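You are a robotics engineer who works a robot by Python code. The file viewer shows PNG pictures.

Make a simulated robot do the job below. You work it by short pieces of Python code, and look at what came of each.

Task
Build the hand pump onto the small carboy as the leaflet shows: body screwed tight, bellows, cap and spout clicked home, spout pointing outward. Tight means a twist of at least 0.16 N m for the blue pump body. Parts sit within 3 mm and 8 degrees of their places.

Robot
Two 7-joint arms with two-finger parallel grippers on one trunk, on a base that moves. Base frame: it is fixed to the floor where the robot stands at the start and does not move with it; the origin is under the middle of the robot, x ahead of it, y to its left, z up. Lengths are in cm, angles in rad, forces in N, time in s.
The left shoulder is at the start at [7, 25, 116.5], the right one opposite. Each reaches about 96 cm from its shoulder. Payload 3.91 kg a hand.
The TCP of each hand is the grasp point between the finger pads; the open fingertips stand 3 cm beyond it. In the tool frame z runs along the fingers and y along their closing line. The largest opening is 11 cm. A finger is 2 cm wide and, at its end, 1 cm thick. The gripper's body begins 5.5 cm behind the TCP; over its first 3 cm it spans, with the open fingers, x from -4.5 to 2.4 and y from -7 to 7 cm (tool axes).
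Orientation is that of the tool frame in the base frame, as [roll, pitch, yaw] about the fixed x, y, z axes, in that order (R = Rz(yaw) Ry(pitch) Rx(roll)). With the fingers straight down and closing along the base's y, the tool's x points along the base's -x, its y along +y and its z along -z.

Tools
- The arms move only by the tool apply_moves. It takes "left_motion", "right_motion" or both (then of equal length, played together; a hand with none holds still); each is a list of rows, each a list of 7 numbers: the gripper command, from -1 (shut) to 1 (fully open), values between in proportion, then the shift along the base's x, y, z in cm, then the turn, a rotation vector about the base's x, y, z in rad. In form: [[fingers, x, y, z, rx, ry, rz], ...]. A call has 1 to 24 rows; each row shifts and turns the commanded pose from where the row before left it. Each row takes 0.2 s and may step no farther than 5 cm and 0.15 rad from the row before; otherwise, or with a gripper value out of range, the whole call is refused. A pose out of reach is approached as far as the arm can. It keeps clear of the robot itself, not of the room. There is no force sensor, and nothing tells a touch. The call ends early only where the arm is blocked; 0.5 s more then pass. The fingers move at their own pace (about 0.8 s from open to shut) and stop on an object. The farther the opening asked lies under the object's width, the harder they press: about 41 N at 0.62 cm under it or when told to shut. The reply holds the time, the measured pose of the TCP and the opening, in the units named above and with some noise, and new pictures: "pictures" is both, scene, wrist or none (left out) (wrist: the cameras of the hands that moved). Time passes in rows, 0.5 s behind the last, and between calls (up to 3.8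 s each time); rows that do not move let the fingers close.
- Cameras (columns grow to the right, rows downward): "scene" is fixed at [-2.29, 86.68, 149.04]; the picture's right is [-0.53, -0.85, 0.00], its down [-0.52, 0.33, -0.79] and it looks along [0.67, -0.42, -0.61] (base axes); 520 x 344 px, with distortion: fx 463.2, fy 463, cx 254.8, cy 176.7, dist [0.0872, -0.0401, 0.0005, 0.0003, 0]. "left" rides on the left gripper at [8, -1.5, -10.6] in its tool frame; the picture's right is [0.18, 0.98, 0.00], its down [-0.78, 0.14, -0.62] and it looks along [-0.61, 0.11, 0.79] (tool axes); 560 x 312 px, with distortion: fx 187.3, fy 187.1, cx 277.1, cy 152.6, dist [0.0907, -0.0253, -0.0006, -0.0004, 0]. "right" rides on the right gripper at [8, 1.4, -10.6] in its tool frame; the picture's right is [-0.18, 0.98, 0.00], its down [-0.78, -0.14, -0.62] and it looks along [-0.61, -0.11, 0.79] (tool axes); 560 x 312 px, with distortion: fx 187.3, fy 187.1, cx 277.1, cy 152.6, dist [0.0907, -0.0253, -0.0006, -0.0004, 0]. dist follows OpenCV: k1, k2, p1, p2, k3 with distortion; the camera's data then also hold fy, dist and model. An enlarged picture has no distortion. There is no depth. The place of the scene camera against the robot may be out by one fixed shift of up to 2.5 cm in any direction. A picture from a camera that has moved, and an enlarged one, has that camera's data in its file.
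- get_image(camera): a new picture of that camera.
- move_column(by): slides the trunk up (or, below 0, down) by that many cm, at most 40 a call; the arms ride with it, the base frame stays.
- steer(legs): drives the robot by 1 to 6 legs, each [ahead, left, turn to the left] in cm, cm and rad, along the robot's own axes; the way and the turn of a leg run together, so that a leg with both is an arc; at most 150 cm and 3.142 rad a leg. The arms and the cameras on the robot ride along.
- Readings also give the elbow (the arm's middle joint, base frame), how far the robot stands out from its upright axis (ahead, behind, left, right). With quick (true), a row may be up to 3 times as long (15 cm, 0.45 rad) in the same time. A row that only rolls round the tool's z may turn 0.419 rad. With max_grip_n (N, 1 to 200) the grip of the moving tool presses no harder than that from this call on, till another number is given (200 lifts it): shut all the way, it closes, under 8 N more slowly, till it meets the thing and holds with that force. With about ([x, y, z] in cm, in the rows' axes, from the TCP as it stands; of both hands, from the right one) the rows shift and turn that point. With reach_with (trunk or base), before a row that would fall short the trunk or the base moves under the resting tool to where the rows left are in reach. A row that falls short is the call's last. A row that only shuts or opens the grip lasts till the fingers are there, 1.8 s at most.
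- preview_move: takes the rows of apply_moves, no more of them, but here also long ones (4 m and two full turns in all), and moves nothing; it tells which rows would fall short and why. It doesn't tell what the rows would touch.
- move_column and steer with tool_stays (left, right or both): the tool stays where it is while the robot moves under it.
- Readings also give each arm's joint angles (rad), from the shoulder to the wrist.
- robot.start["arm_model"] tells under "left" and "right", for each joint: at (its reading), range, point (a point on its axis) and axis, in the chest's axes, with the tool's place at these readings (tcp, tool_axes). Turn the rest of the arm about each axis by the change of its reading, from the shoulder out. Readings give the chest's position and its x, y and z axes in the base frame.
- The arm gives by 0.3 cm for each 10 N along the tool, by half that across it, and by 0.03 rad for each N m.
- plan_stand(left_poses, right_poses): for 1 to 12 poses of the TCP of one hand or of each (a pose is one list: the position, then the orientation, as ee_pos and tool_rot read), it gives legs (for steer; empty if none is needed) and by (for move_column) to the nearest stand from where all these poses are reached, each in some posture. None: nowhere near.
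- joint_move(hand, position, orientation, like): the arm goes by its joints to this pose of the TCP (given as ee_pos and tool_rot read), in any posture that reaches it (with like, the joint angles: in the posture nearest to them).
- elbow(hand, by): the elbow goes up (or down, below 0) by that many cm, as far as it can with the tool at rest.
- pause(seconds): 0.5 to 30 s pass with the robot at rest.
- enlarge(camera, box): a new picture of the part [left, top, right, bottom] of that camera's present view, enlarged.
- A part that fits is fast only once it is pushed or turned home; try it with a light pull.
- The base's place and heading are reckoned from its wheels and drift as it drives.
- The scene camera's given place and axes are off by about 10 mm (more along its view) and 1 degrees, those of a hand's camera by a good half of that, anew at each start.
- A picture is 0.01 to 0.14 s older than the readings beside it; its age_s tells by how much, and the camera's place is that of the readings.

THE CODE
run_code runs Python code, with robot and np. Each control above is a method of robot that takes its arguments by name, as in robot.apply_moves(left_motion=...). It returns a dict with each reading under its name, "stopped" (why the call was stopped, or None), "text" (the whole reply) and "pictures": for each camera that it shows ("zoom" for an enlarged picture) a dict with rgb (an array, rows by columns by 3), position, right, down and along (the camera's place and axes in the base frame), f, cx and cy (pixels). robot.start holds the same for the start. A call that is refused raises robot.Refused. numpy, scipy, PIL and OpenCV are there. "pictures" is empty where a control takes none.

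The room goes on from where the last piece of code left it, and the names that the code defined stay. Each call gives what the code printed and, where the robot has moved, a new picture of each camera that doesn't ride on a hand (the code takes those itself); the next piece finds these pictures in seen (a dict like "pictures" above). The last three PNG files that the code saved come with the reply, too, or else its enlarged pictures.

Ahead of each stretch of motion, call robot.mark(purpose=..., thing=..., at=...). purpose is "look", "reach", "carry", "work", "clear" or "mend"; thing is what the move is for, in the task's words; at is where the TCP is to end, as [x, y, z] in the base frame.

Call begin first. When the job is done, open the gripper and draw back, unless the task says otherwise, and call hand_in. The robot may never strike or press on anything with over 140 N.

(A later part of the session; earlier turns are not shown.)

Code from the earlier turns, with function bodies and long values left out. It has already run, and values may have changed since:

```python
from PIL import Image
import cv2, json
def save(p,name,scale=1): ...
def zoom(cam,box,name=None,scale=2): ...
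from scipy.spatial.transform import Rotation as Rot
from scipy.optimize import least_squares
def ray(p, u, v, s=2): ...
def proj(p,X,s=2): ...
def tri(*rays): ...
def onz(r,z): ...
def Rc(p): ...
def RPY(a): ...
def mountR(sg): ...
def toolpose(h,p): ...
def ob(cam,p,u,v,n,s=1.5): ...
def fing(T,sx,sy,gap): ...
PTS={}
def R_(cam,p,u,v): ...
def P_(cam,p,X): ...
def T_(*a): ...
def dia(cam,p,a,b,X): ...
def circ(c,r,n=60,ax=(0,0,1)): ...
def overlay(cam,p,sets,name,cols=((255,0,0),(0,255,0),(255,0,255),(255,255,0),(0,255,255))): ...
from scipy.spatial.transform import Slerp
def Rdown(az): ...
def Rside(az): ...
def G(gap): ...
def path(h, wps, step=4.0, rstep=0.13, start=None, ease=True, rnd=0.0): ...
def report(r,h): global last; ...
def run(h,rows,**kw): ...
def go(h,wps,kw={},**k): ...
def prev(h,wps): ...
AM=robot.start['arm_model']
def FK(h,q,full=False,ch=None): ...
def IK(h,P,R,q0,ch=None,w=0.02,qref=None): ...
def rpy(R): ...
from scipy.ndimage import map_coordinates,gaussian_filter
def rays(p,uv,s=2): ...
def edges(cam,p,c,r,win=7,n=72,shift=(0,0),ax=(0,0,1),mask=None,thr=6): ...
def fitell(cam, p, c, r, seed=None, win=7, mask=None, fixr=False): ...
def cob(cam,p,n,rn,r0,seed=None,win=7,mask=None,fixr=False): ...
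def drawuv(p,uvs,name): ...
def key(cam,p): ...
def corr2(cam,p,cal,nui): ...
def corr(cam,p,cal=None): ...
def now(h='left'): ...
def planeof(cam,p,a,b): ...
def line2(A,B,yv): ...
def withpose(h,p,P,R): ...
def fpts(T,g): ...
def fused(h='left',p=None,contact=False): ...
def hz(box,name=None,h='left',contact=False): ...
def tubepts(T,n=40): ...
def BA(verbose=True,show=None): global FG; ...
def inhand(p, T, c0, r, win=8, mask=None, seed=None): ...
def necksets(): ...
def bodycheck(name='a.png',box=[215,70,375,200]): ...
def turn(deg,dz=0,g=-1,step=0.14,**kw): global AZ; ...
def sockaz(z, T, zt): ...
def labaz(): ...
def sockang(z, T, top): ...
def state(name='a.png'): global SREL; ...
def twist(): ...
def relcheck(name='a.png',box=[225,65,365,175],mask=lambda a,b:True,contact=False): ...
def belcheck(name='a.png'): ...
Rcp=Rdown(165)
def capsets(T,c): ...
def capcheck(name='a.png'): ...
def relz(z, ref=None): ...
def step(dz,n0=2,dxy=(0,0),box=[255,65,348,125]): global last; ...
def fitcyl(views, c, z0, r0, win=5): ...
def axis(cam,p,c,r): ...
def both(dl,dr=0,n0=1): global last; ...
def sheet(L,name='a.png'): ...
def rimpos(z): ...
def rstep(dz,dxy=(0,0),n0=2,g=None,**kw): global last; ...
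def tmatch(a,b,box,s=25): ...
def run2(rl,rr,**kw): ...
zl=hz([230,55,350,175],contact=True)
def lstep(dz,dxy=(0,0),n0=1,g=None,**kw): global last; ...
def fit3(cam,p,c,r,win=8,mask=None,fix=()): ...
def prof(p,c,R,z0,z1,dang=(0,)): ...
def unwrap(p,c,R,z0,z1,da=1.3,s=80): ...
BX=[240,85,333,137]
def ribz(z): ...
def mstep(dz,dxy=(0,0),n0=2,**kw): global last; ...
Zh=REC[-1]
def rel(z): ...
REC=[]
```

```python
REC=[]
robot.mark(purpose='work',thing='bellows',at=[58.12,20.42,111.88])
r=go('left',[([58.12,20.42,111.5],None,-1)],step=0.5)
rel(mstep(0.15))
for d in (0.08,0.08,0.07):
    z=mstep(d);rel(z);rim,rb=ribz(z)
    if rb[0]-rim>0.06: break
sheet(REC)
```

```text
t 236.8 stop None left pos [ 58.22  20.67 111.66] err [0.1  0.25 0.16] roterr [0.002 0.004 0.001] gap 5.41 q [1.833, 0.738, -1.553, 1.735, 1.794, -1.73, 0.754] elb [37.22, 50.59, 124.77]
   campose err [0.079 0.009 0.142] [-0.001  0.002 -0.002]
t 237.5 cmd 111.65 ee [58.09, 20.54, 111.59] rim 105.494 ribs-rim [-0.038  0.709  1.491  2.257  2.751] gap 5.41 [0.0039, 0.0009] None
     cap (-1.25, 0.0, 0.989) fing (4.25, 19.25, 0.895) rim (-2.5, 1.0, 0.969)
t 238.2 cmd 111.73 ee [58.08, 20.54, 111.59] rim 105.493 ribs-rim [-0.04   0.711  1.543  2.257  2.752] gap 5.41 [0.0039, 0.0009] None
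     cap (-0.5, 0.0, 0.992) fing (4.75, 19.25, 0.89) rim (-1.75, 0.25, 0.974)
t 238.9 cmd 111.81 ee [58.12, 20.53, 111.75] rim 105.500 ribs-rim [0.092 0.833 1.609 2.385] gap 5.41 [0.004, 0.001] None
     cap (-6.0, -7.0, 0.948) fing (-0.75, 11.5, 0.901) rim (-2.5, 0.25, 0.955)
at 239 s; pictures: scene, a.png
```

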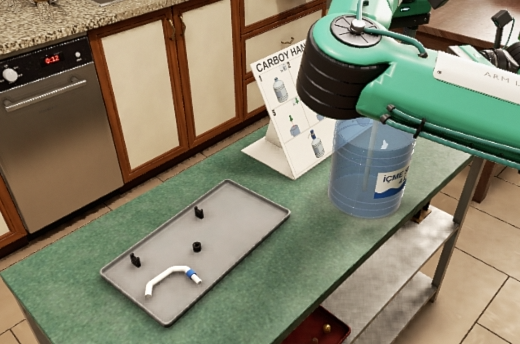

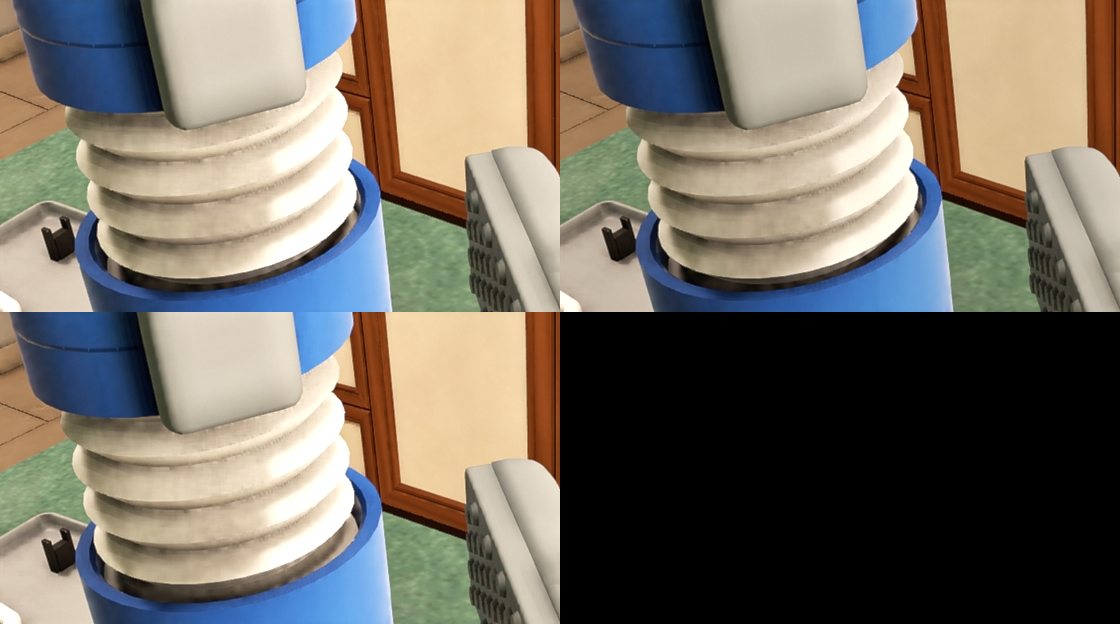

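```python
REC=[]
robot.mark(purpose='mend',thing='bellows',at=[58.12,20.42,111.53])
for d in (-0.07,-0.07,-0.07,-0.07): rel(mstep(d))
sheet(REC)
```

```text
t 239.6 cmd 111.74 ee [58.12, 20.52, 111.75] rim 105.512 ribs-rim [0.087 0.83  1.602 2.377] gap 5.41 [0.0039, 0.001] None
     cap (-6.25, -7.5, 0.947) fing (-1.0, 11.25, 0.893) rim (-2.5, 0.25, 0.954)
t 240.3 cmd 111.67 ee [58.14, 20.5, 111.73] rim 105.510 ribs-rim [0.063 0.812 1.58  2.357] gap 5.41 [0.0037, 0.001] None
     cap (-3.5, -6.5, 0.953) fing (1.75, 12.5, 0.895) rim (-1.75, -1.0, 0.959)
t 241.0 cmd 111.60 ee [58.03, 20.54, 111.67] rim 105.516 ribs-rim [-0.045  0.729  1.472  2.245] gap 5.41 [0.0038, 0.001] None
     cap (-4.75, 0.5, 0.973) fing (0.25, 19.25, 0.889) rim (-2.75, 2.0, 0.951)
t 241.7 cmd 111.53 ee [58.03, 20.54, 111.67] rim 105.513 ribs-rim [-0.046  0.722  1.471  2.243] gap 5.41 [0.0038, 0.001] None
     cap (-4.5, 0.75, 0.973) fing (0.0, 19.5, 0.89) rim (-2.75, 2.0, 0.951)
at 242 s; pictures: scene, a.png
```

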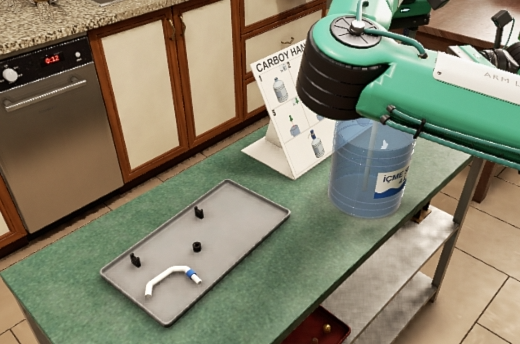

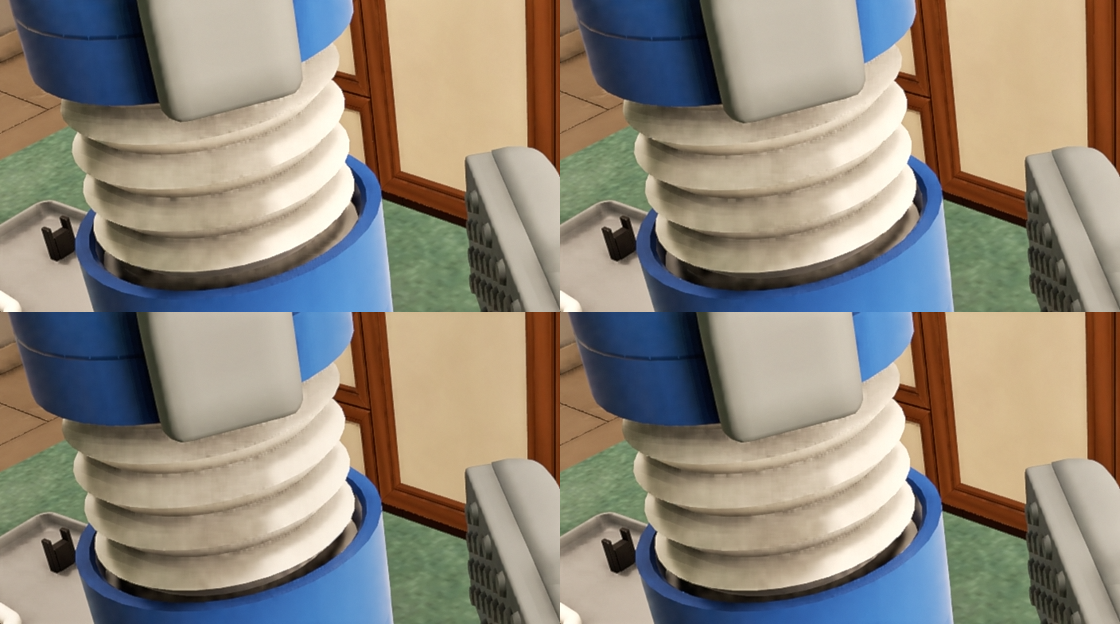

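```python
zl2=hz([230,55,350,175],contact=True)
def lat(z,name):
    m=lambda a,b: b<260
    cB,rB,uB=fitell('left',z,[58.04,20.70,105.21],2.95,win=6,fixr=True,mask=m)
    cI,rI,uI=fitell('left',z,cB,2.55,win=4,fixr=True,mask=m)
    out=[circ(cB,2.95,90),circ(cB,2.55,90),circ([cB[0],cB[1],105.53],2.5,90)]
    q=corr('left',z)
    # unwrap onto the plane z=105.53
    s=120;xs=np.arange(-3.3,3.3,1/s);ex=np.array([0.259,0.966]);ey=np.array([0.966,-0.259])
    U,V=np.meshgrid(xs,np.arange(-3.3,0.8,1/s));XY=cB[:2]+U.ravel()[:,None]*ex+V.ravel()[:,None]*ey
    uv=((P_('left',z,np.c_[XY,np.full(len(XY),105.53)])+.5)/2-.5).astype(np.float32)
    im=cv2.remap(z['rgb'],uv[:,0].reshape(U.shape),uv[:,1].reshape(U.shape),cv2.INTER_CUBIC).copy()
    for a in np.linspace(0,2*np.pi,90): cv2.circle(im,(int((3.3+2.5*np.cos(a))*s*8),int((3.3+2.5*np.sin(a))*s*8)),8,(255,0,0),-1,cv2.LINE_AA,3)
    print(name,cB,cI);return im
Image.fromarray(np.vstack([lat(zl,'free'),lat(zl2,'now')])).save('a.png')
```

```text
free [ 58.034  20.724 105.21 ] [ 57.975  20.738 105.21 ]
now [ 58.005  20.648 105.21 ] [ 58.07   20.559 105.21 ]
at 242 s; pictures: a.png
```

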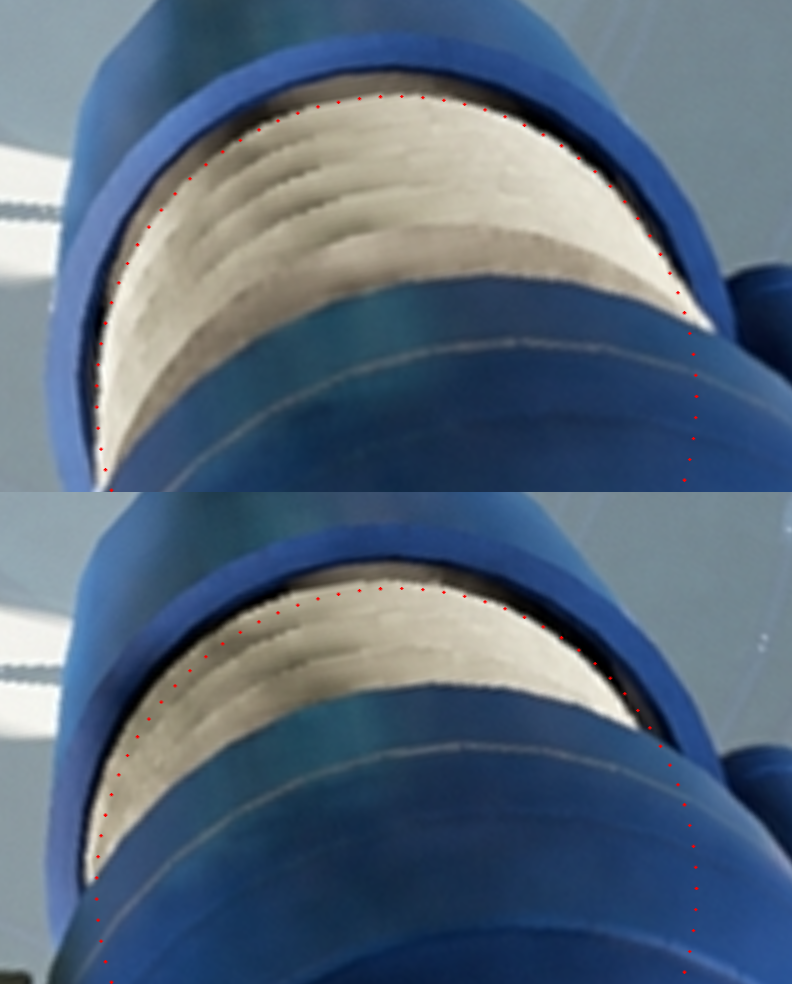

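```python
for cam in ('scene','left','right'):
    p=robot.get_image(camera=cam)['pictures'][cam]
    print(cam,P_(cam,p,np.array([[54.3,65.8,77.25],[60.3,68.5,77],[56.9,75.3,76.9]]))/2)
zS=zoom('scene',[130,250,217,308],'a.png')
zL=hz([467,0,560,52],'b.png',contact=True)
zR=hz([195,115,288,167],'c.png',h='right',contact=True)
```

```text
scene [[199.759 282.871]
 [174.363 269.107]
 [147.994 296.479]]
left [[547.613  -7.531]
 [540.446  30.266]
 [584.722   8.59 ]]
right [[230.459 145.828]
 [243.195 137.396]
 [230.906 133.701]]
at 242 s; pictures: a.png, b.png, c.png
```

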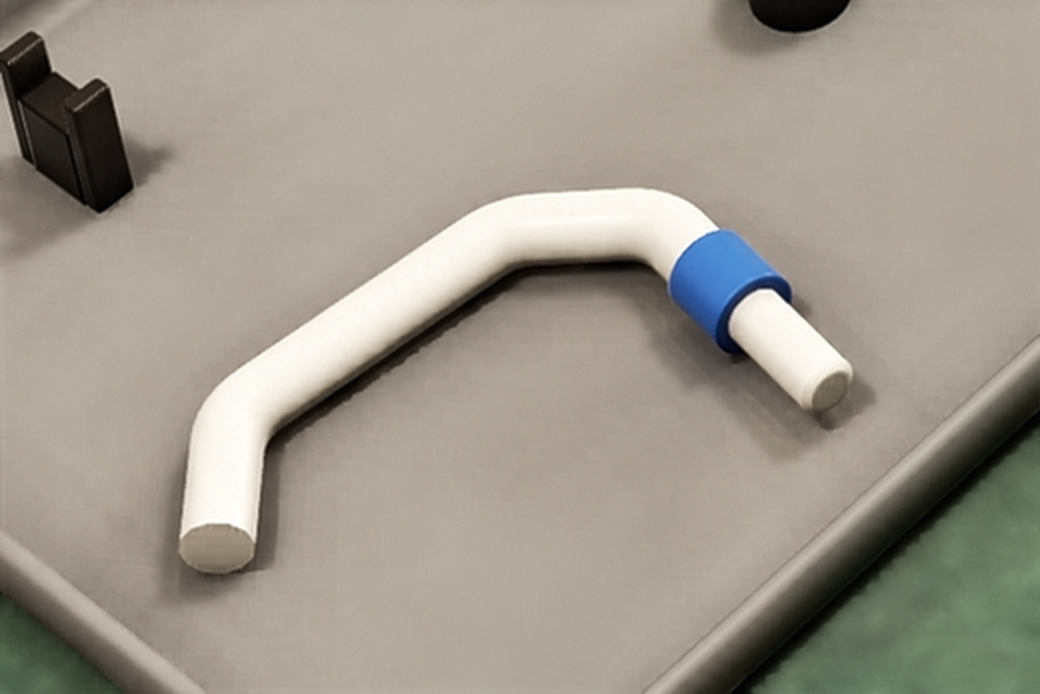

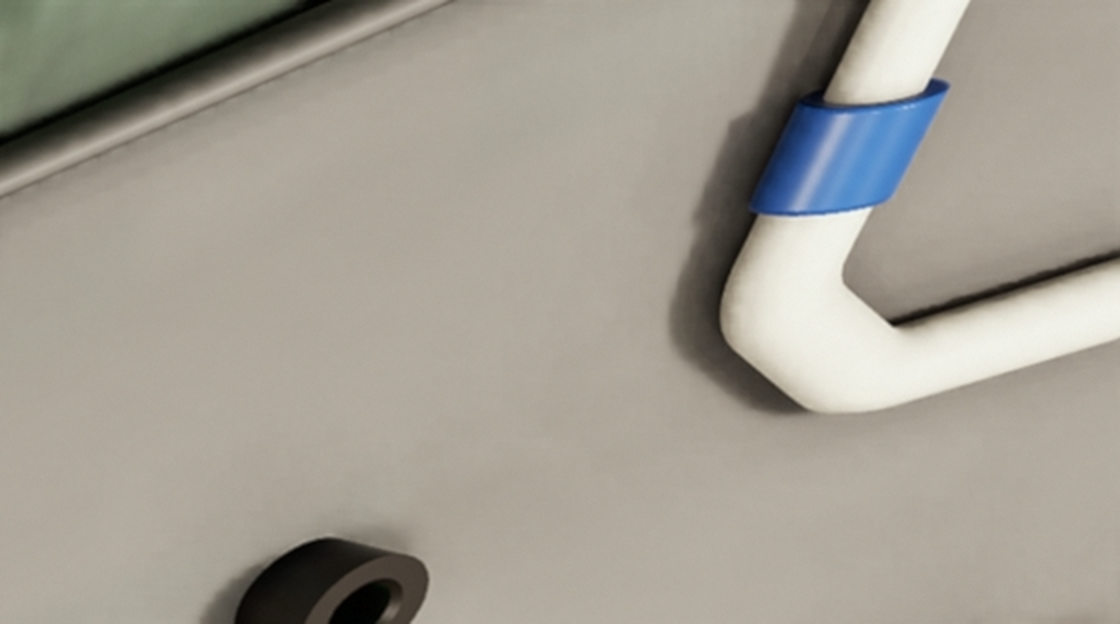

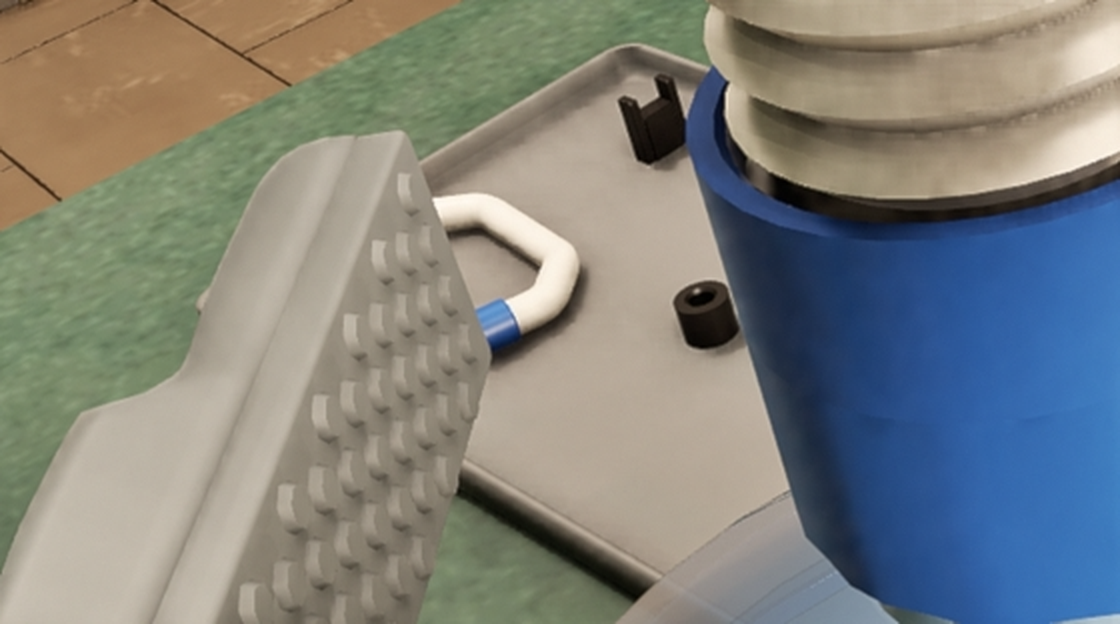

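```python
q=corr('scene',zS)
pts={'P0':(830,388,77.3),'C0':(755,312,77.25),'C1':(703,268,77.2),'P1':(652,225,77.1),'P2':(508,232,77.0),'P3':(232,413,77.0),'P4':(217,548,77.0)}
SP={k:onz(ray(q,u,v),z) for k,(u,v,z) in pts.items()}
for k in SP: print(k,SP[k])
def sil(cam,p,A,B,r,ts):
    q=corr(cam,p);X=A+np.outer(ts,B-A);a=(B-A)/np.linalg.norm(B-A);v=X-q['position'];vp=v-np.outer(v@a,a);d=np.linalg.norm(vp,axis=1)[:,None];vp=vp/d
    n=np.cross(a,vp);s=r/d;return np.vstack([X+r*(n*np.sqrt(1-s*s)-vp*s),X+r*(-n*np.sqrt(1-s*s)-vp*s)])
def tubesets(cam,p,S,r=(0.5,0.8,0.6)):
    ts=np.linspace(0,1,9);ax=S['P1']-S['P0']
    return [np.vstack([sil(cam,p,S['P0'],S['C0'],r[0],ts),sil(cam,p,S['C1'],S['P1'],r[2],ts[::2]),sil(cam,p,S['P1'],S['P2'],r[2],ts),sil(cam,p,S['P2'],S['P3'],r[2],np.linspace(0,1,17)),sil(cam,p,S['P3'],S['P4'],r[2],ts)]),
            np.vstack([circ(S['C0'],r[1],30,ax),circ(S['C1'],r[1],30,ax)]),np.vstack([circ(S['P0'],r[0],24,ax),circ(S['P4'],r[2],24,S['P4']-S['P3'])])]
overlay('scene',zS,tubesets('scene',zS,SP),'a.png');overlay('left',zL,tubesets('left',zL,SP),'b.png');overlay('right',zR,tubesets('right',zR,SP),'c.png')
```

```text
P0 [54.338 65.759 77.3  ]
C0 [56.438 66.096 77.25 ]
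C1 [57.775 66.409 77.2  ]
P1 [59.149 66.71  77.1  ]
P2 [60.369 68.784 77.   ]
P3 [59.23  74.091 77.   ]
P4 [56.83  75.277 77.   ]
at 242 s; pictures: a.png, b.png, c.png
```

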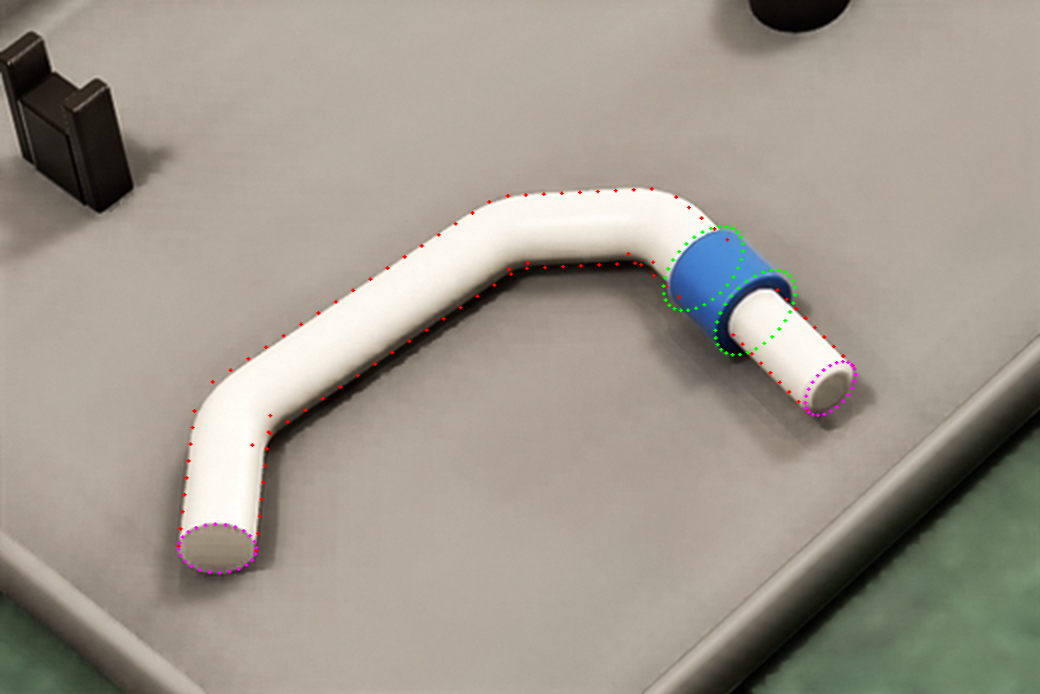

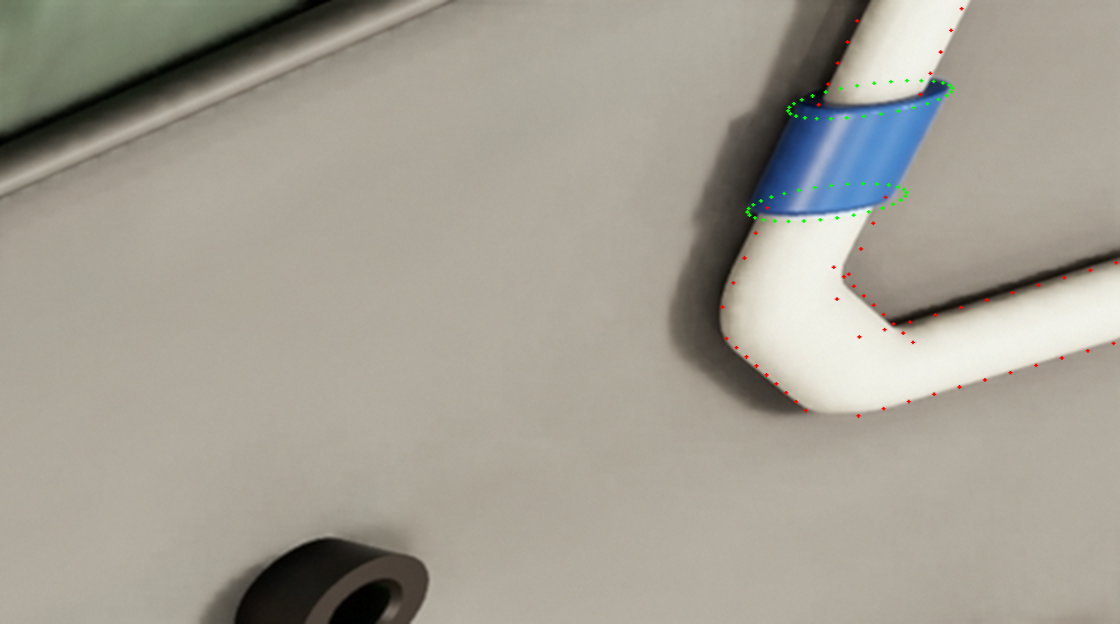

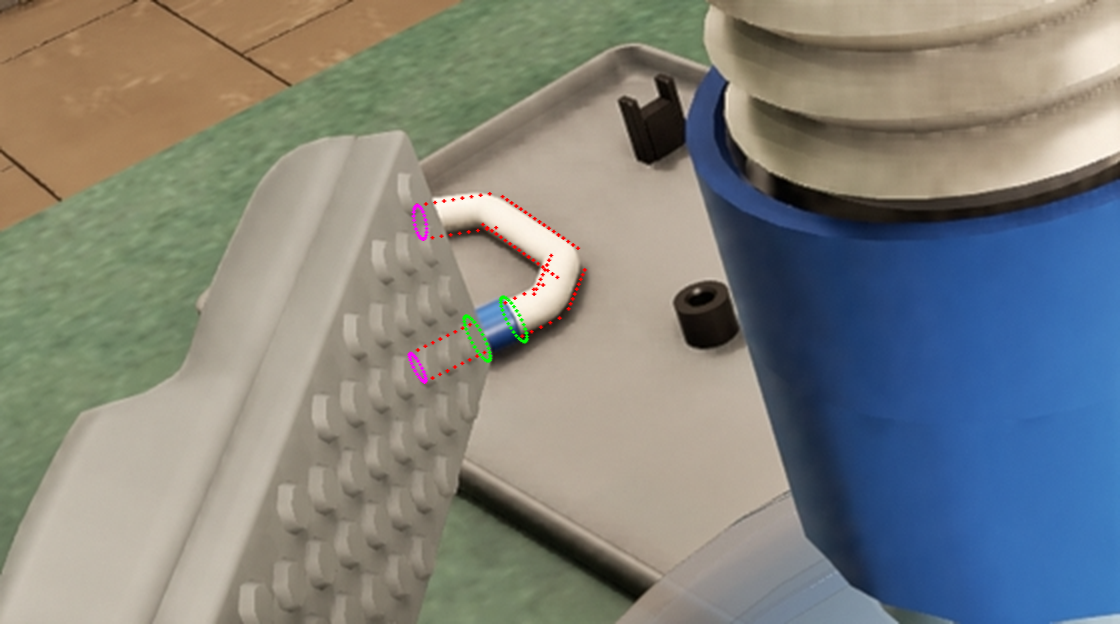

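```python
SH=dict(Lp=2.1,Lc=1.35,u1=2.8,w2=1.8,u2=4.41,w3=7.22,u3=4.42,w4=8.89,u4=2.32,rp=0.47,rc=0.77,rt=0.58)
def smodel(o,R,s=SH):
    w,u=R[:,0],R[:,1]   # columns: outward, up, normal
    return {'P0':o-u*s['Lp'],'C0':o.copy(),'C1':o+u*s['Lc'],'P1':o+u*s['u1'],'P2':o+u*s['u2']+w*s['w2'],'P3':o+u*s['u3']+w*s['w3'],'P4':o+u*s['u4']+w*s['w4']}
SEG=[('P0','C0','rp',.15,.75,6),('C0','C1','rc',.2,.8,5),('C1','P1','rt',.35,.7,3),('P1','P2','rt',.2,.8,5),('P2','P3','rt',.1,.9,14),('P3','P4','rt',.25,.85,6)]
def spts(cam,p,S,s):
    # model edge points, each with a neighbour along the edge (for the normal)
    X=[];D=[];pos=corr(cam,p)['position']
    for a,b,r,t0,t1,n in SEG:
        x=sil(cam,p,S[a],S[b],s[r],np.linspace(t0,t1,n));X.append(x);D.append(x+(S[b]-S[a])*0.02)
    for k,kk,r in (('P0','C0',s['rp']-.05),('C0','C1',s['rc']),('C1','C0',s['rc']),('P4','P3',s['rt'])):
        ax=S[k]-S[kk];ax/=np.linalg.norm(ax);c=circ(S[k],r,16,ax);X.append(c);D.append(c+np.cross(ax,c-S[k])*0.02)
    return np.vstack(X),np.vstack(D)
def svis(cam,p,S,s):
    pos=corr(cam,p)['position'];v=[np.ones(2*sum(x[5] for x in SEG),bool)]
    for k,kk,r in (('P0','C0',s['rp']-.05),('C0','C1',s['rc']),('C1','C0',s['rc']),('P4','P3',s['rt'])):
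        ax=S[k]-S[kk];ax/=np.linalg.norm(ax);c=circ(S[k],r,16,ax);d=pos-c;d/=np.linalg.norm(d,axis=1)[:,None]
        v.append(np.einsum('ij,ij->i',(c-S[k])/r,d)>0.25)
    return np.concatenate(v)
def findedges(p,uv,nr,win,thr=8):
    img=gaussian_filter(p['rgb'].astype(float),(0.6,0.6,0));H,W=img.shape[:2];d=np.arange(-win-1,win+1.01,.5);out=np.full((len(uv),2),np.nan)
    for j,(a,b) in enumerate(zip(uv,nr)):
        q=(a+np.outer(d,b)+.5)/2-.5
        if q.min()<1 or q[:,0].max()>W-2 or q[:,1].max()>H-2: continue
        pr_=np.stack([map_coordinates(img[...,k],[q[:,1],q[:,0]],order=1) for k in range(3)],1)
        g=np.linalg.norm(pr_[4:]-pr_[:-4],axis=1);i=np.argmax(g)
        if g[i]<thr or i==0 or i==len(g)-1: continue
        lo,hi=max(0,i-3),min(len(g),i+4);w=np.maximum(g[lo:hi]-.6*g[i],0);out[j]=a+b*(d[2:-2][lo:hi]@w/w.sum())
    return out
def sfit(views,o,R,s,shape=True,wins=(8,5,4),prior=None,shift=False):
    ks=list(s) if shape else []
    def unpack(x):
        ss=dict(s);ss.update(zip(ks,x[6:6+len(ks)]));return o+x[:3],Rot.from_rotvec(x[3:6]).as_matrix()@R,ss
    x=np.r_[np.zeros(6),[s[k] for k in ks],np.zeros(2*len(views))]
    for win in wins:
        oo,RR,ss=unpack(x);S=smodel(oo,RR,ss);M=[]
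        for i,(cam,p,mask) in enumerate(views):
            X,D=spts(cam,p,S,ss);uv=P_(cam,p,X);t=P_(cam,p,D)-uv;nr=np.c_[t[:,1],-t[:,0]];nr/=np.linalg.norm(nr,axis=1)[:,None]+1e-12
            uv=uv+x[6+len(ks)+2*i:][:2]
            e=findedges(p,uv,nr,win);ok=svis(cam,p,S,ss)&~np.isnan(e[:,0])
            if mask: ok&=np.array([mask(*a) for a in uv])
            M.append((e,nr,ok))
        def f(x):
            oo,RR,ss=unpack(x);S=smodel(oo,RR,ss);res=[]
            for i,((cam,p,_),(e,nr,ok)) in enumerate(zip(views,M)):
                uv=P_(cam,p,spts(cam,p,S,ss)[0])+x[6+len(ks)+2*i:][:2];res.append(np.einsum('ij,ij->i',uv-e,nr)[ok])
            res.append(x[6+len(ks):]/(3. if shift else 0.01))
            if prior: res.append(prior(oo,RR,ss))
            return np.concatenate(res)
        r=least_squares(f,x,loss='soft_l1',f_scale=1.0);x=r.x
    print('n',[m[2].sum() for m in M],'med',np.median(abs(r.fun)).round(2),'shifts',x[6+len(ks):].round(1))
    return unpack(x)
a=np.radians(12.2);u=np.array([np.cos(a),np.sin(a),-0.05]);u/=np.linalg.norm(u);w=np.array([-np.sin(a),np.cos(a),0]);R0=np.c_[w,u,np.cross(w,u)]
views=[('scene',zS,None),('left',zL,None),('right',zR,lambda a,b:a>440+(b-200)*0.33+8)]
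so,sR,SH=sfit(views,SP['C0'],R0,SH,shift=True,prior=lambda o,R,s:np.array([(smodel(o,R,s)['P3'][2]-76.38-s['rt'])/0.03,(s['u2']-s['u3'])/0.1]))
print(so,sR,{k:round(v,3) for k,v in SH.items()});SP=smodel(so,sR,SH)
for k in SP: print(k,SP[k])
overlay('scene',zS,tubesets('scene',zS,SP,(SH['rp'],SH['rc'],SH['rt'])),'a.png')
```

```text
n [np.int64(92), np.int64(58), np.int64(56)] med 0.53 shifts [-1.  -2.3 -1.1  0.7 -3.9 -3. ]
[56.37  66.137 77.231] [[-0.159  0.986 -0.051]
 [ 0.987  0.159 -0.012]
 [-0.004 -0.052 -0.999]] {'Lp': np.float64(2.284), 'Lc': np.float64(1.386), 'u1': np.float64(2.794), 'w2': np.float64(1.998), 'u2': np.float64(4.378), 'w3': np.float64(7.45), 'u3': np.float64(4.038), 'w4': np.float64(8.993), 'u4': np.float64(1.792), 'rp': np.float64(0.499), 'rc': np.float64(0.736), 'rt': np.float64(0.581)}
P0 [54.119 65.775 77.351]
C0 [56.37  66.137 77.231]
C1 [57.737 66.357 77.158]
P1 [59.125 66.581 77.084]
P2 [60.368 68.805 76.994]
P3 [59.167 74.134 76.991]
P4 [56.706 75.3   77.103]
at 242 s; pictures: a.png
```

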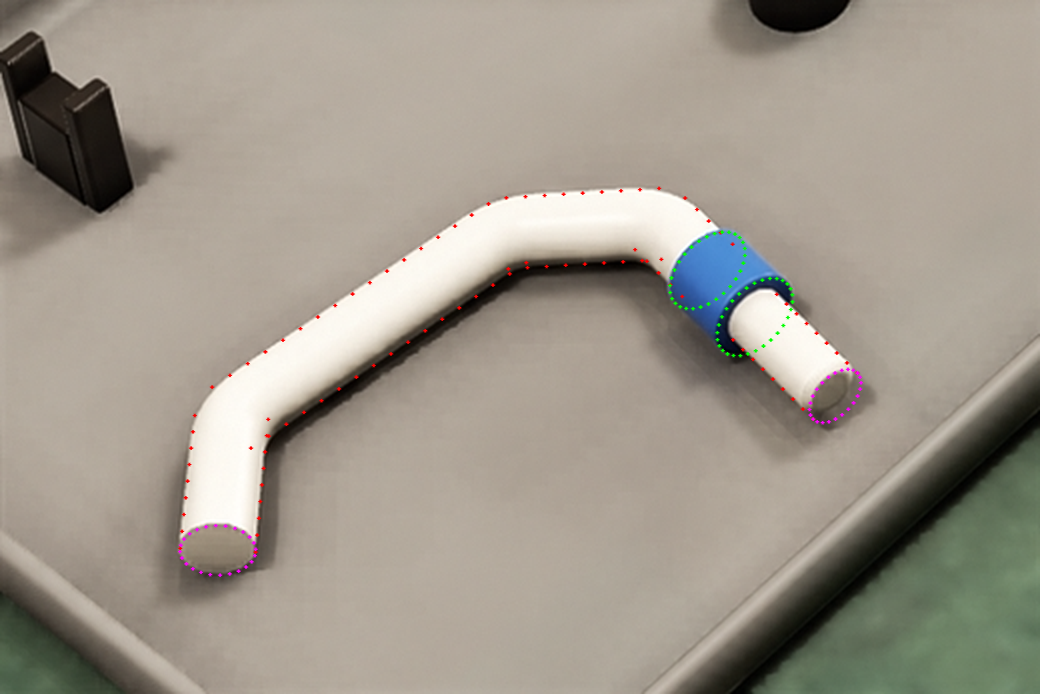

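```python
SH['Lp']=2.15
def splan(so,sR,sgn,wg=3.5):
    S=smodel(so,sR,SH);t=S['P3']-S['P2'];t/=np.linalg.norm(t);g=S['P2']+t*(wg-SH['w2'])
    az=np.degrees(np.arctan2(sgn*t[1],sgn*t[0]));Rg=Rdown(az);Pg=np.array([g[0],g[1],76.38+3.0+0.15])
    a=np.radians(64.3);w=np.array([np.cos(a),np.sin(a),0]);u=np.array([0,0,1.]);F=np.c_[w,u,np.cross(w,u)]
    M=F@sR.T;Rf=M@Rg;Pf=PTS['sock2']+M@(Pg-so)
    return Pg,Rg,Pf,Rf,az
q0=np.array(last['left_joint angles']);print(np.array(AM['left']['range']).T)
for sgn in (1,-1):
    Pg,Rg,Pf,Rf,az=splan(so,sR,sgn);print('\n',sgn,az,Pg,Pf,Rf.round(2),np.degrees(Rot.from_matrix(Rf@Rg.T).magnitude()))
    qg,e=IK('left',Pg,Rg,q0);print('grasp',qg,e);qf,e=IK('left',Pf,Rf,qg);print('final',qf,e)
    Rm=Slerp([0,1],Rot.from_matrix([Rcp,Rg]))(0.15).as_matrix()
    prev('left',[([58.1,20.4,117],Rcp,0),([58.5,32,117],Rm,0),(Pg+[0,0,8],Rg,0),(Pg,Rg,0),(Pg+[0,0,10],Rg,0),(Pf+[0,8,6],Rf,0),(Pf+[0,0,3],Rf,0),(Pf,Rf,0),(Pf-Rf[:,2]*6,Rf,0)])
```

```text
[[-1.152 -0.401 -2.566  0.035 -2.862 -2.007 -3.002]
 [ 2.967  2.566  2.566  2.513  2.862  2.007  3.002]]

 1 102.70750624906226 [60.038 70.27  79.53 ] [ 59.005  28.566 109.953] [[ 0.43 -0.02  0.9 ]
 [ 0.9   0.08 -0.43]
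 [-0.06  1.    0.05]] 97.83955900895559
grasp [ 1.292  1.083 -1.667  0.841  1.705 -1.23  -1.608] 7.950147535661683e-05
final [ 1.55   1.359 -1.782  2.233  2.534  0.498 -2.59 ] 0.00010730179934172868
every row is in reach

 -1 -77.29249375093774 [60.038 70.27  79.53 ] [ 59.005  28.566 109.953] [[-0.43  0.02  0.9 ]
 [-0.9  -0.08 -0.43]
 [ 0.06 -1.    0.05]] 97.83955900895559
grasp [ 1.332  1.081 -1.746  0.842  1.75  -1.21   1.531] 1.6151195701026136e-05
final [ 1.595  1.357 -1.832  2.233  2.522  0.504  0.569] 0.00010316840187162476
left hand would fall short: row 6 (row 6: joint 7 at its end (1 is at the shoulder); short by 3.1 cm and 0.122 rad; another posture of the arm reaches the last pose; with reach_with the robot looks for a place from which the rows are in reach)
at 242 s; pictures: scene
```

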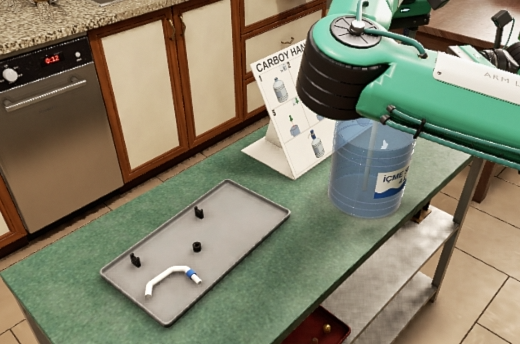

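```python
Pg,Rg,Pf,Rf,az=splan(so,sR,1)
robot.mark(purpose='clear',thing='cap',at=[58.1,20.4,116.5])
rows=[[G(7.5),0,0,0,0,0,0]]*3
r=run('left',rows)
robot.mark(purpose='reach',thing='spout',at=list(Pg+[0,0,4]))
sl=Slerp([0,1],Rot.from_matrix([Rcp,Rg]))
r=go('left',[([58.12,20.42,117.5],Rcp,G(7.5)),([58.6,33,116.5],sl(0.25).as_matrix(),G(6)),(Pg+[0,-3,14],Rg,G(3.2)),(Pg+[0,0,4],Rg,G(3.0))],step=4.0,rnd=0.8)
save(r['pictures']['left'],'a.png',2)
z=zoom('right',BX,'b.png');rim,rb=ribz(z);print(rim,rb-rim)
zL2=hz([215,40,365,160],'c.png')
```

```text
t 243.0 stop None left pos [ 58.06  20.37 111.46] err [-0.06 -0.05 -0.07] roterr [-0.     0.002 -0.001] gap 7.5 q [1.827, 0.74, -1.552, 1.742, 1.791, -1.726, 0.757] elb [36.7, 50.39, 124.43]
   campose err [-0.102  0.196 -0.124] [ 0.     0.    -0.002]
t 248.0 stop None left pos [60.01 70.5  83.49] err [-0.028  0.23  -0.04 ] roterr [ 0.001 -0.003  0.002] gap 3.09 q [1.356, 1.136, -1.635, 0.925, 1.655, -1.304, -1.566] elb [25.2, 60.41, 112.3]
   campose err [ 0.116  0.031 -0.053] [ 0.001 -0.     0.003]
105.52867170808145 [-0.047  0.751  1.552  2.243]
at 248 s; pictures: scene, a.png, b.png, c.png
```

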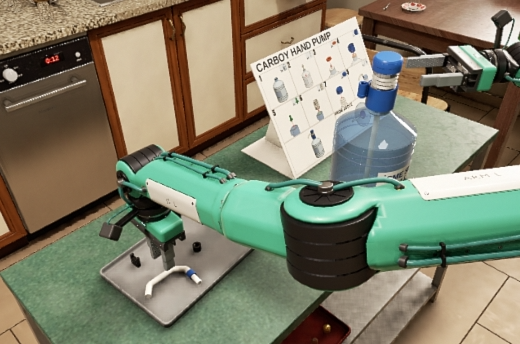

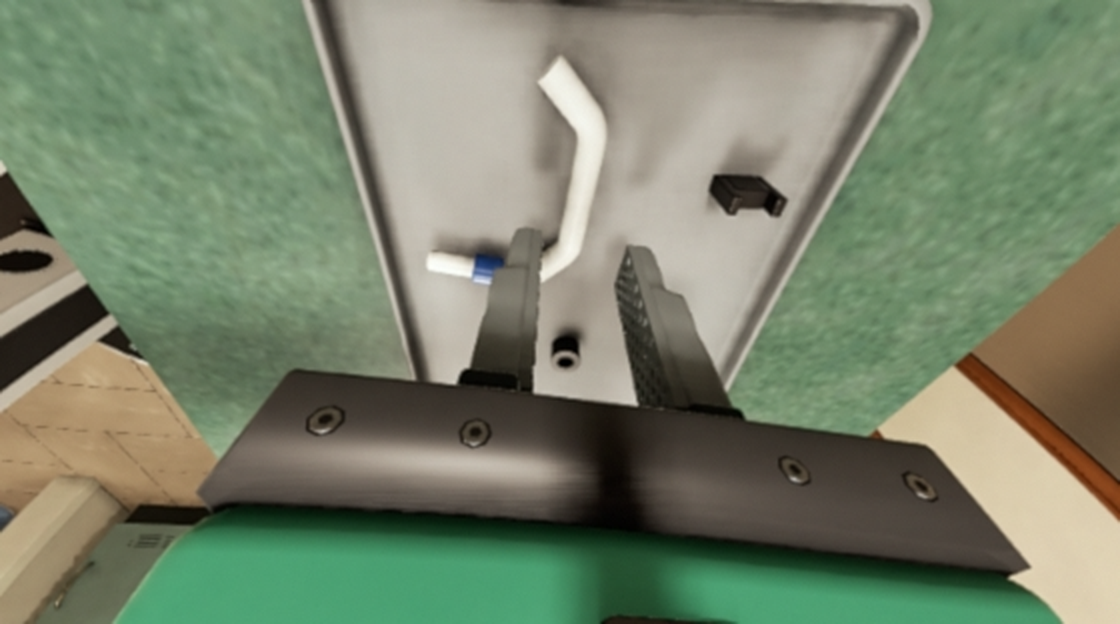

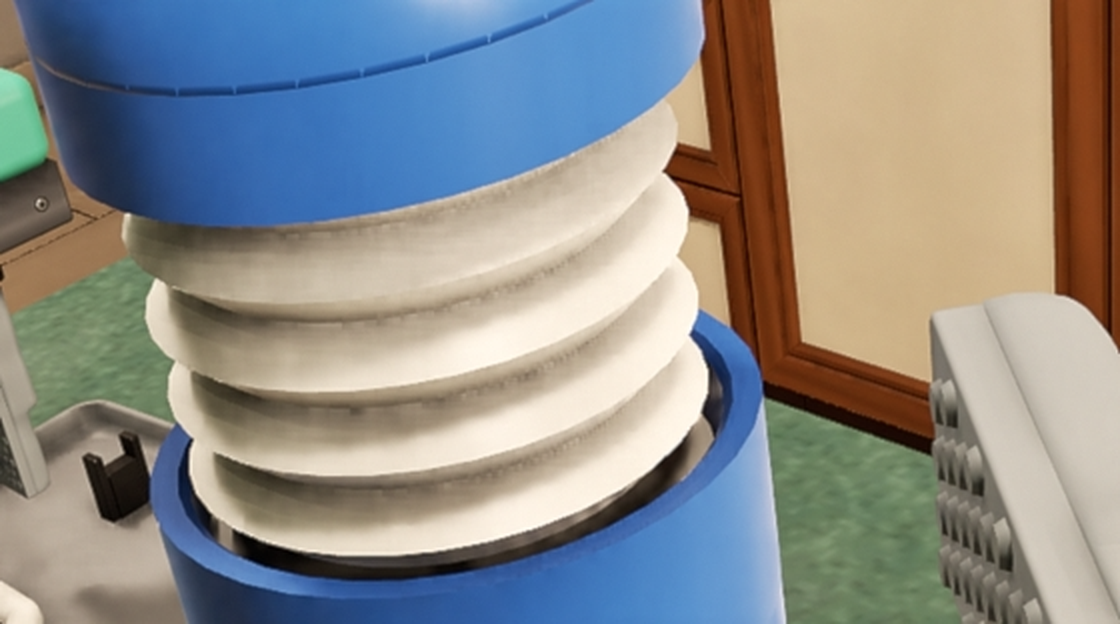

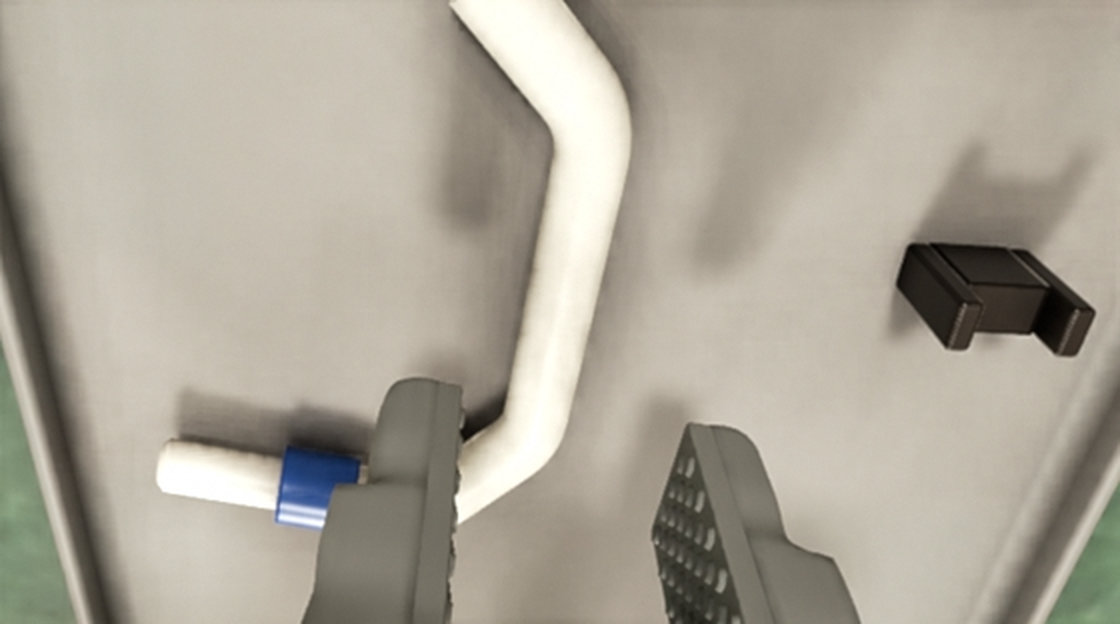

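```python
zL3=hz([205,20,325,150]);zL4=hz([205,100,298,152]);
fm=lambda a,b: not (b>370 and 325<a<470)
def fmask(p):
    # mask out the fingers (projected boxes)
    T=fused('left');g=last['left_finger_gap']/2;polys=[]
    for s in (1,-1):
        X=np.array([[x,s*y,z] for x in (-1.15,1.15) for y,z in ((g-.1,3.1),(g+1.1,3.1),(g+1.7,0.5),(g+1.7,-5),(g-.1,-5))])
        polys.append(cv2.convexHull(P_('left',p,T[0]+X@T[1].T).astype(np.float32)))
    return lambda a,b: all(cv2.pointPolygonTest(h,(float(a),float(b)),True)<-5 for h in polys)
SEG[0]=('P0','C0','rp',.15,.8,8)
views=[('scene',zS,None),('left',zL,None),('right',zR,lambda a,b:a>440+(b-200)*0.33+8),('left',zL3,fmask(zL3)),('left',zL4,fmask(zL4))]
so,sR,SH=sfit(views,so,sR,SH,shift=True,wins=(10,6,4),prior=lambda o,R,s:np.array([(smodel(o,R,s)['P3'][2]-76.38-s['rt'])/0.03,(s['Lp']-2.15)/0.02]))
print(so,sR,{k:round(float(v),3) for k,v in SH.items()});SP=smodel(so,sR,SH)
for k in SP: print(k,SP[k])
rr_=(SH['rp'],SH['rc'],SH['rt'])
overlay('left',zL3,tubesets('left',zL3,SP,rr_),'a.png');overlay('left',zL4,tubesets('left',zL4,SP,rr_),'b.png')
zP=zoom('scene',[340,45,427,125],'c.png')
print(splan(so,sR,1)[0],splan(so,sR,1)[4],fused('left')[0])
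```

```text
n [np.int64(95), np.int64(59), np.int64(56), np.int64(81), np.int64(48)] med 0.5 shifts [-0.6 -3.1 -1.5  2.3 -3.3 -3.3 -0.3  1.   0.3  1.4]
[56.35  66.142 77.218] [[-0.162  0.986 -0.05 ]
 [ 0.987  0.161 -0.01 ]
 [-0.002 -0.051 -0.999]] {'Lp': 2.185, 'Lc': 1.389, 'u1': 2.798, 'w2': 1.983, 'u2': 4.385, 'w3': 7.487, 'u3': 4.01, 'w4': 8.999, 'u4': 1.812, 'rp': 0.497, 'rc': 0.74, 'rt': 0.586}
P0 [54.197 65.789 77.33 ]
C0 [56.35  66.142 77.218]
C1 [57.719 66.366 77.148]
P1 [59.107 66.594 77.076]
P2 [60.351 68.807 76.991]
P3 [59.091 74.178 76.999]
P4 [56.679 75.315 77.108]
[60.005 70.284 79.53 ] 103.20524802995524 [60.046 70.403 83.497]
at 248 s; pictures: a.png, b.png, c.png
```

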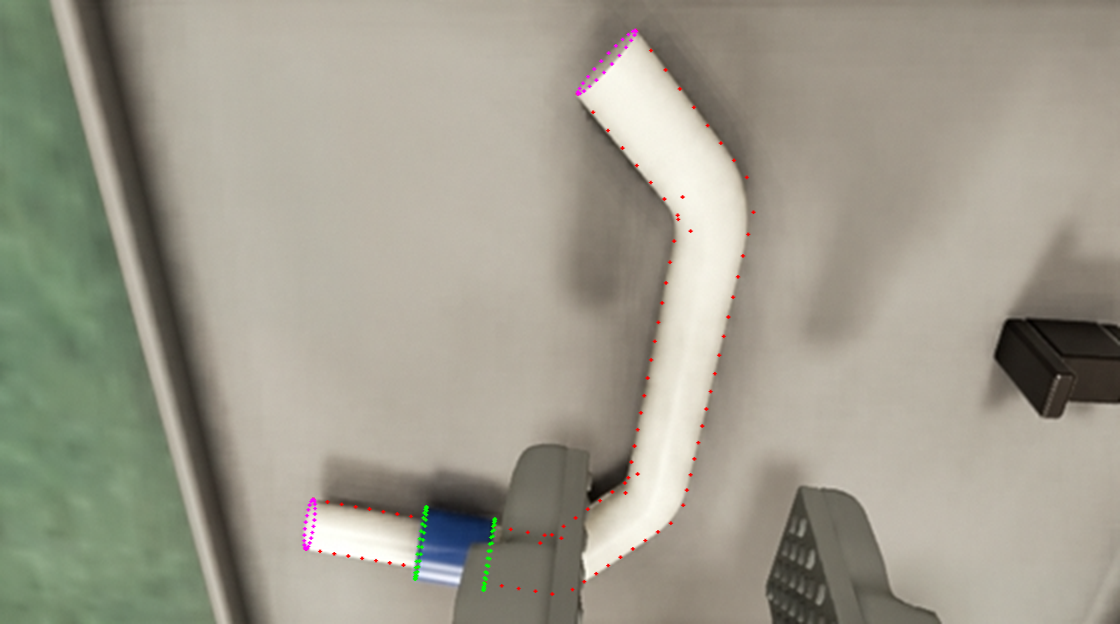

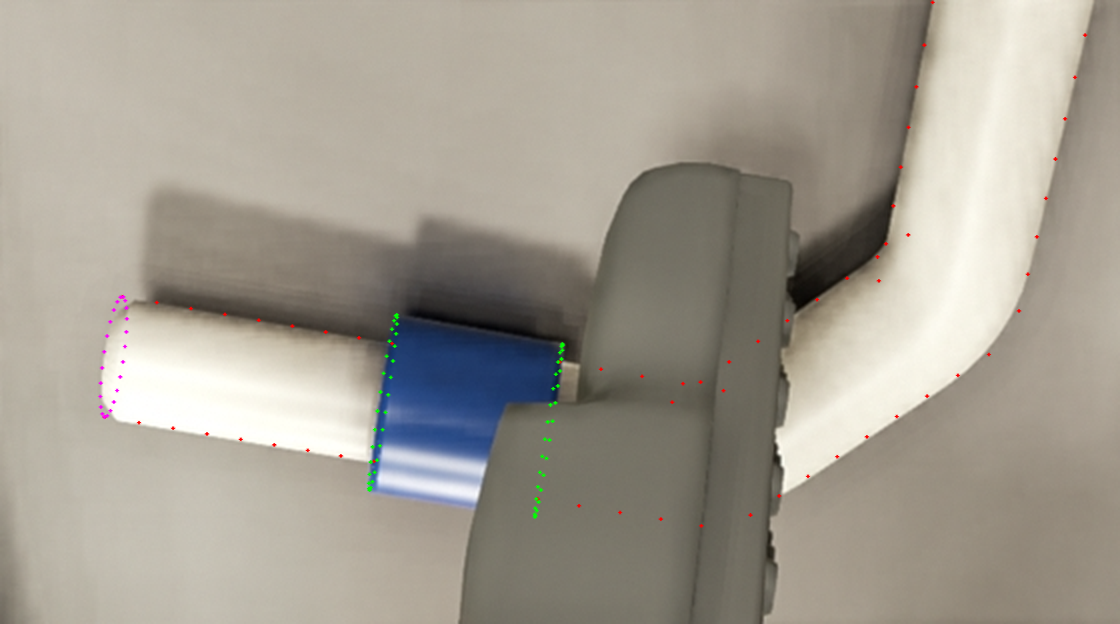

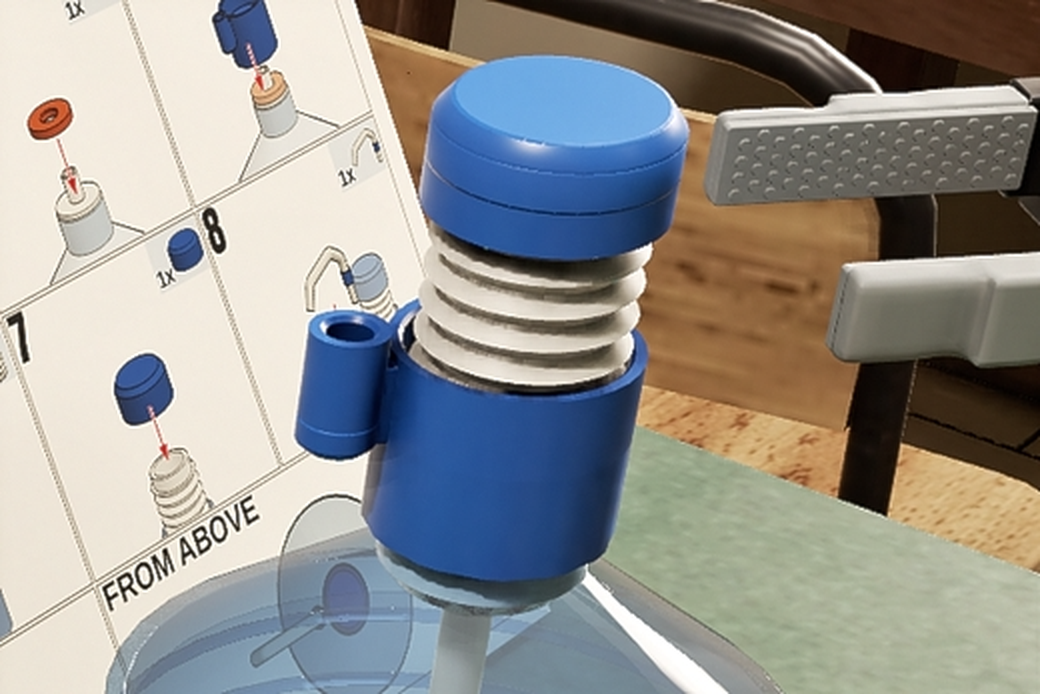

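```python
SH.update(Lp=2.2,Lc=1.4,u1=2.8,w2=2.0,u2=4.4,w3=7.5,u3=4.0,w4=9.0,u4=1.8,rp=0.5,rc=0.745,rt=0.59)
Pg,Rg,Pf,Rf,az=splan(so,sR,1)
robot.mark(purpose='reach',thing='spout',at=list(Pg))
r=go('left',[(Pg+[0.02,-0.12,0.05],Rg,G(2.5))],step=1.3)
r=run('left',[[-1,0,0,0,0,0,0]]*4)
zG=hz([195,40,315,170],'a.png',contact=True)
zSg=zoom('scene',[130,235,217,308],'b.png')
```

```text
t 249.6 stop None left pos [60.1  70.3  79.59] err [0.066 0.135 0.01 ] roterr [-0.003  0.001  0.003] gap 2.48 q [1.3, 1.094, -1.667, 0.862, 1.702, -1.234, -1.583] elb [26.33, 59.68, 111.05]
   campose err [0.121 0.197 0.078] [-0.003  0.002  0.002]
t 250.8 stop None left pos [60.07 70.28 79.56] err [ 0.036  0.115 -0.02 ] roterr [-0.001  0.     0.003] gap 1.01 q [1.3, 1.098, -1.669, 0.869, 1.698, -1.23, -1.578] elb [26.27, 59.54, 110.86]
   campose err [0.055 0.085 0.053] [-0.001 -0.001  0.002]
at 251 s; pictures: scene, a.png, b.png
```

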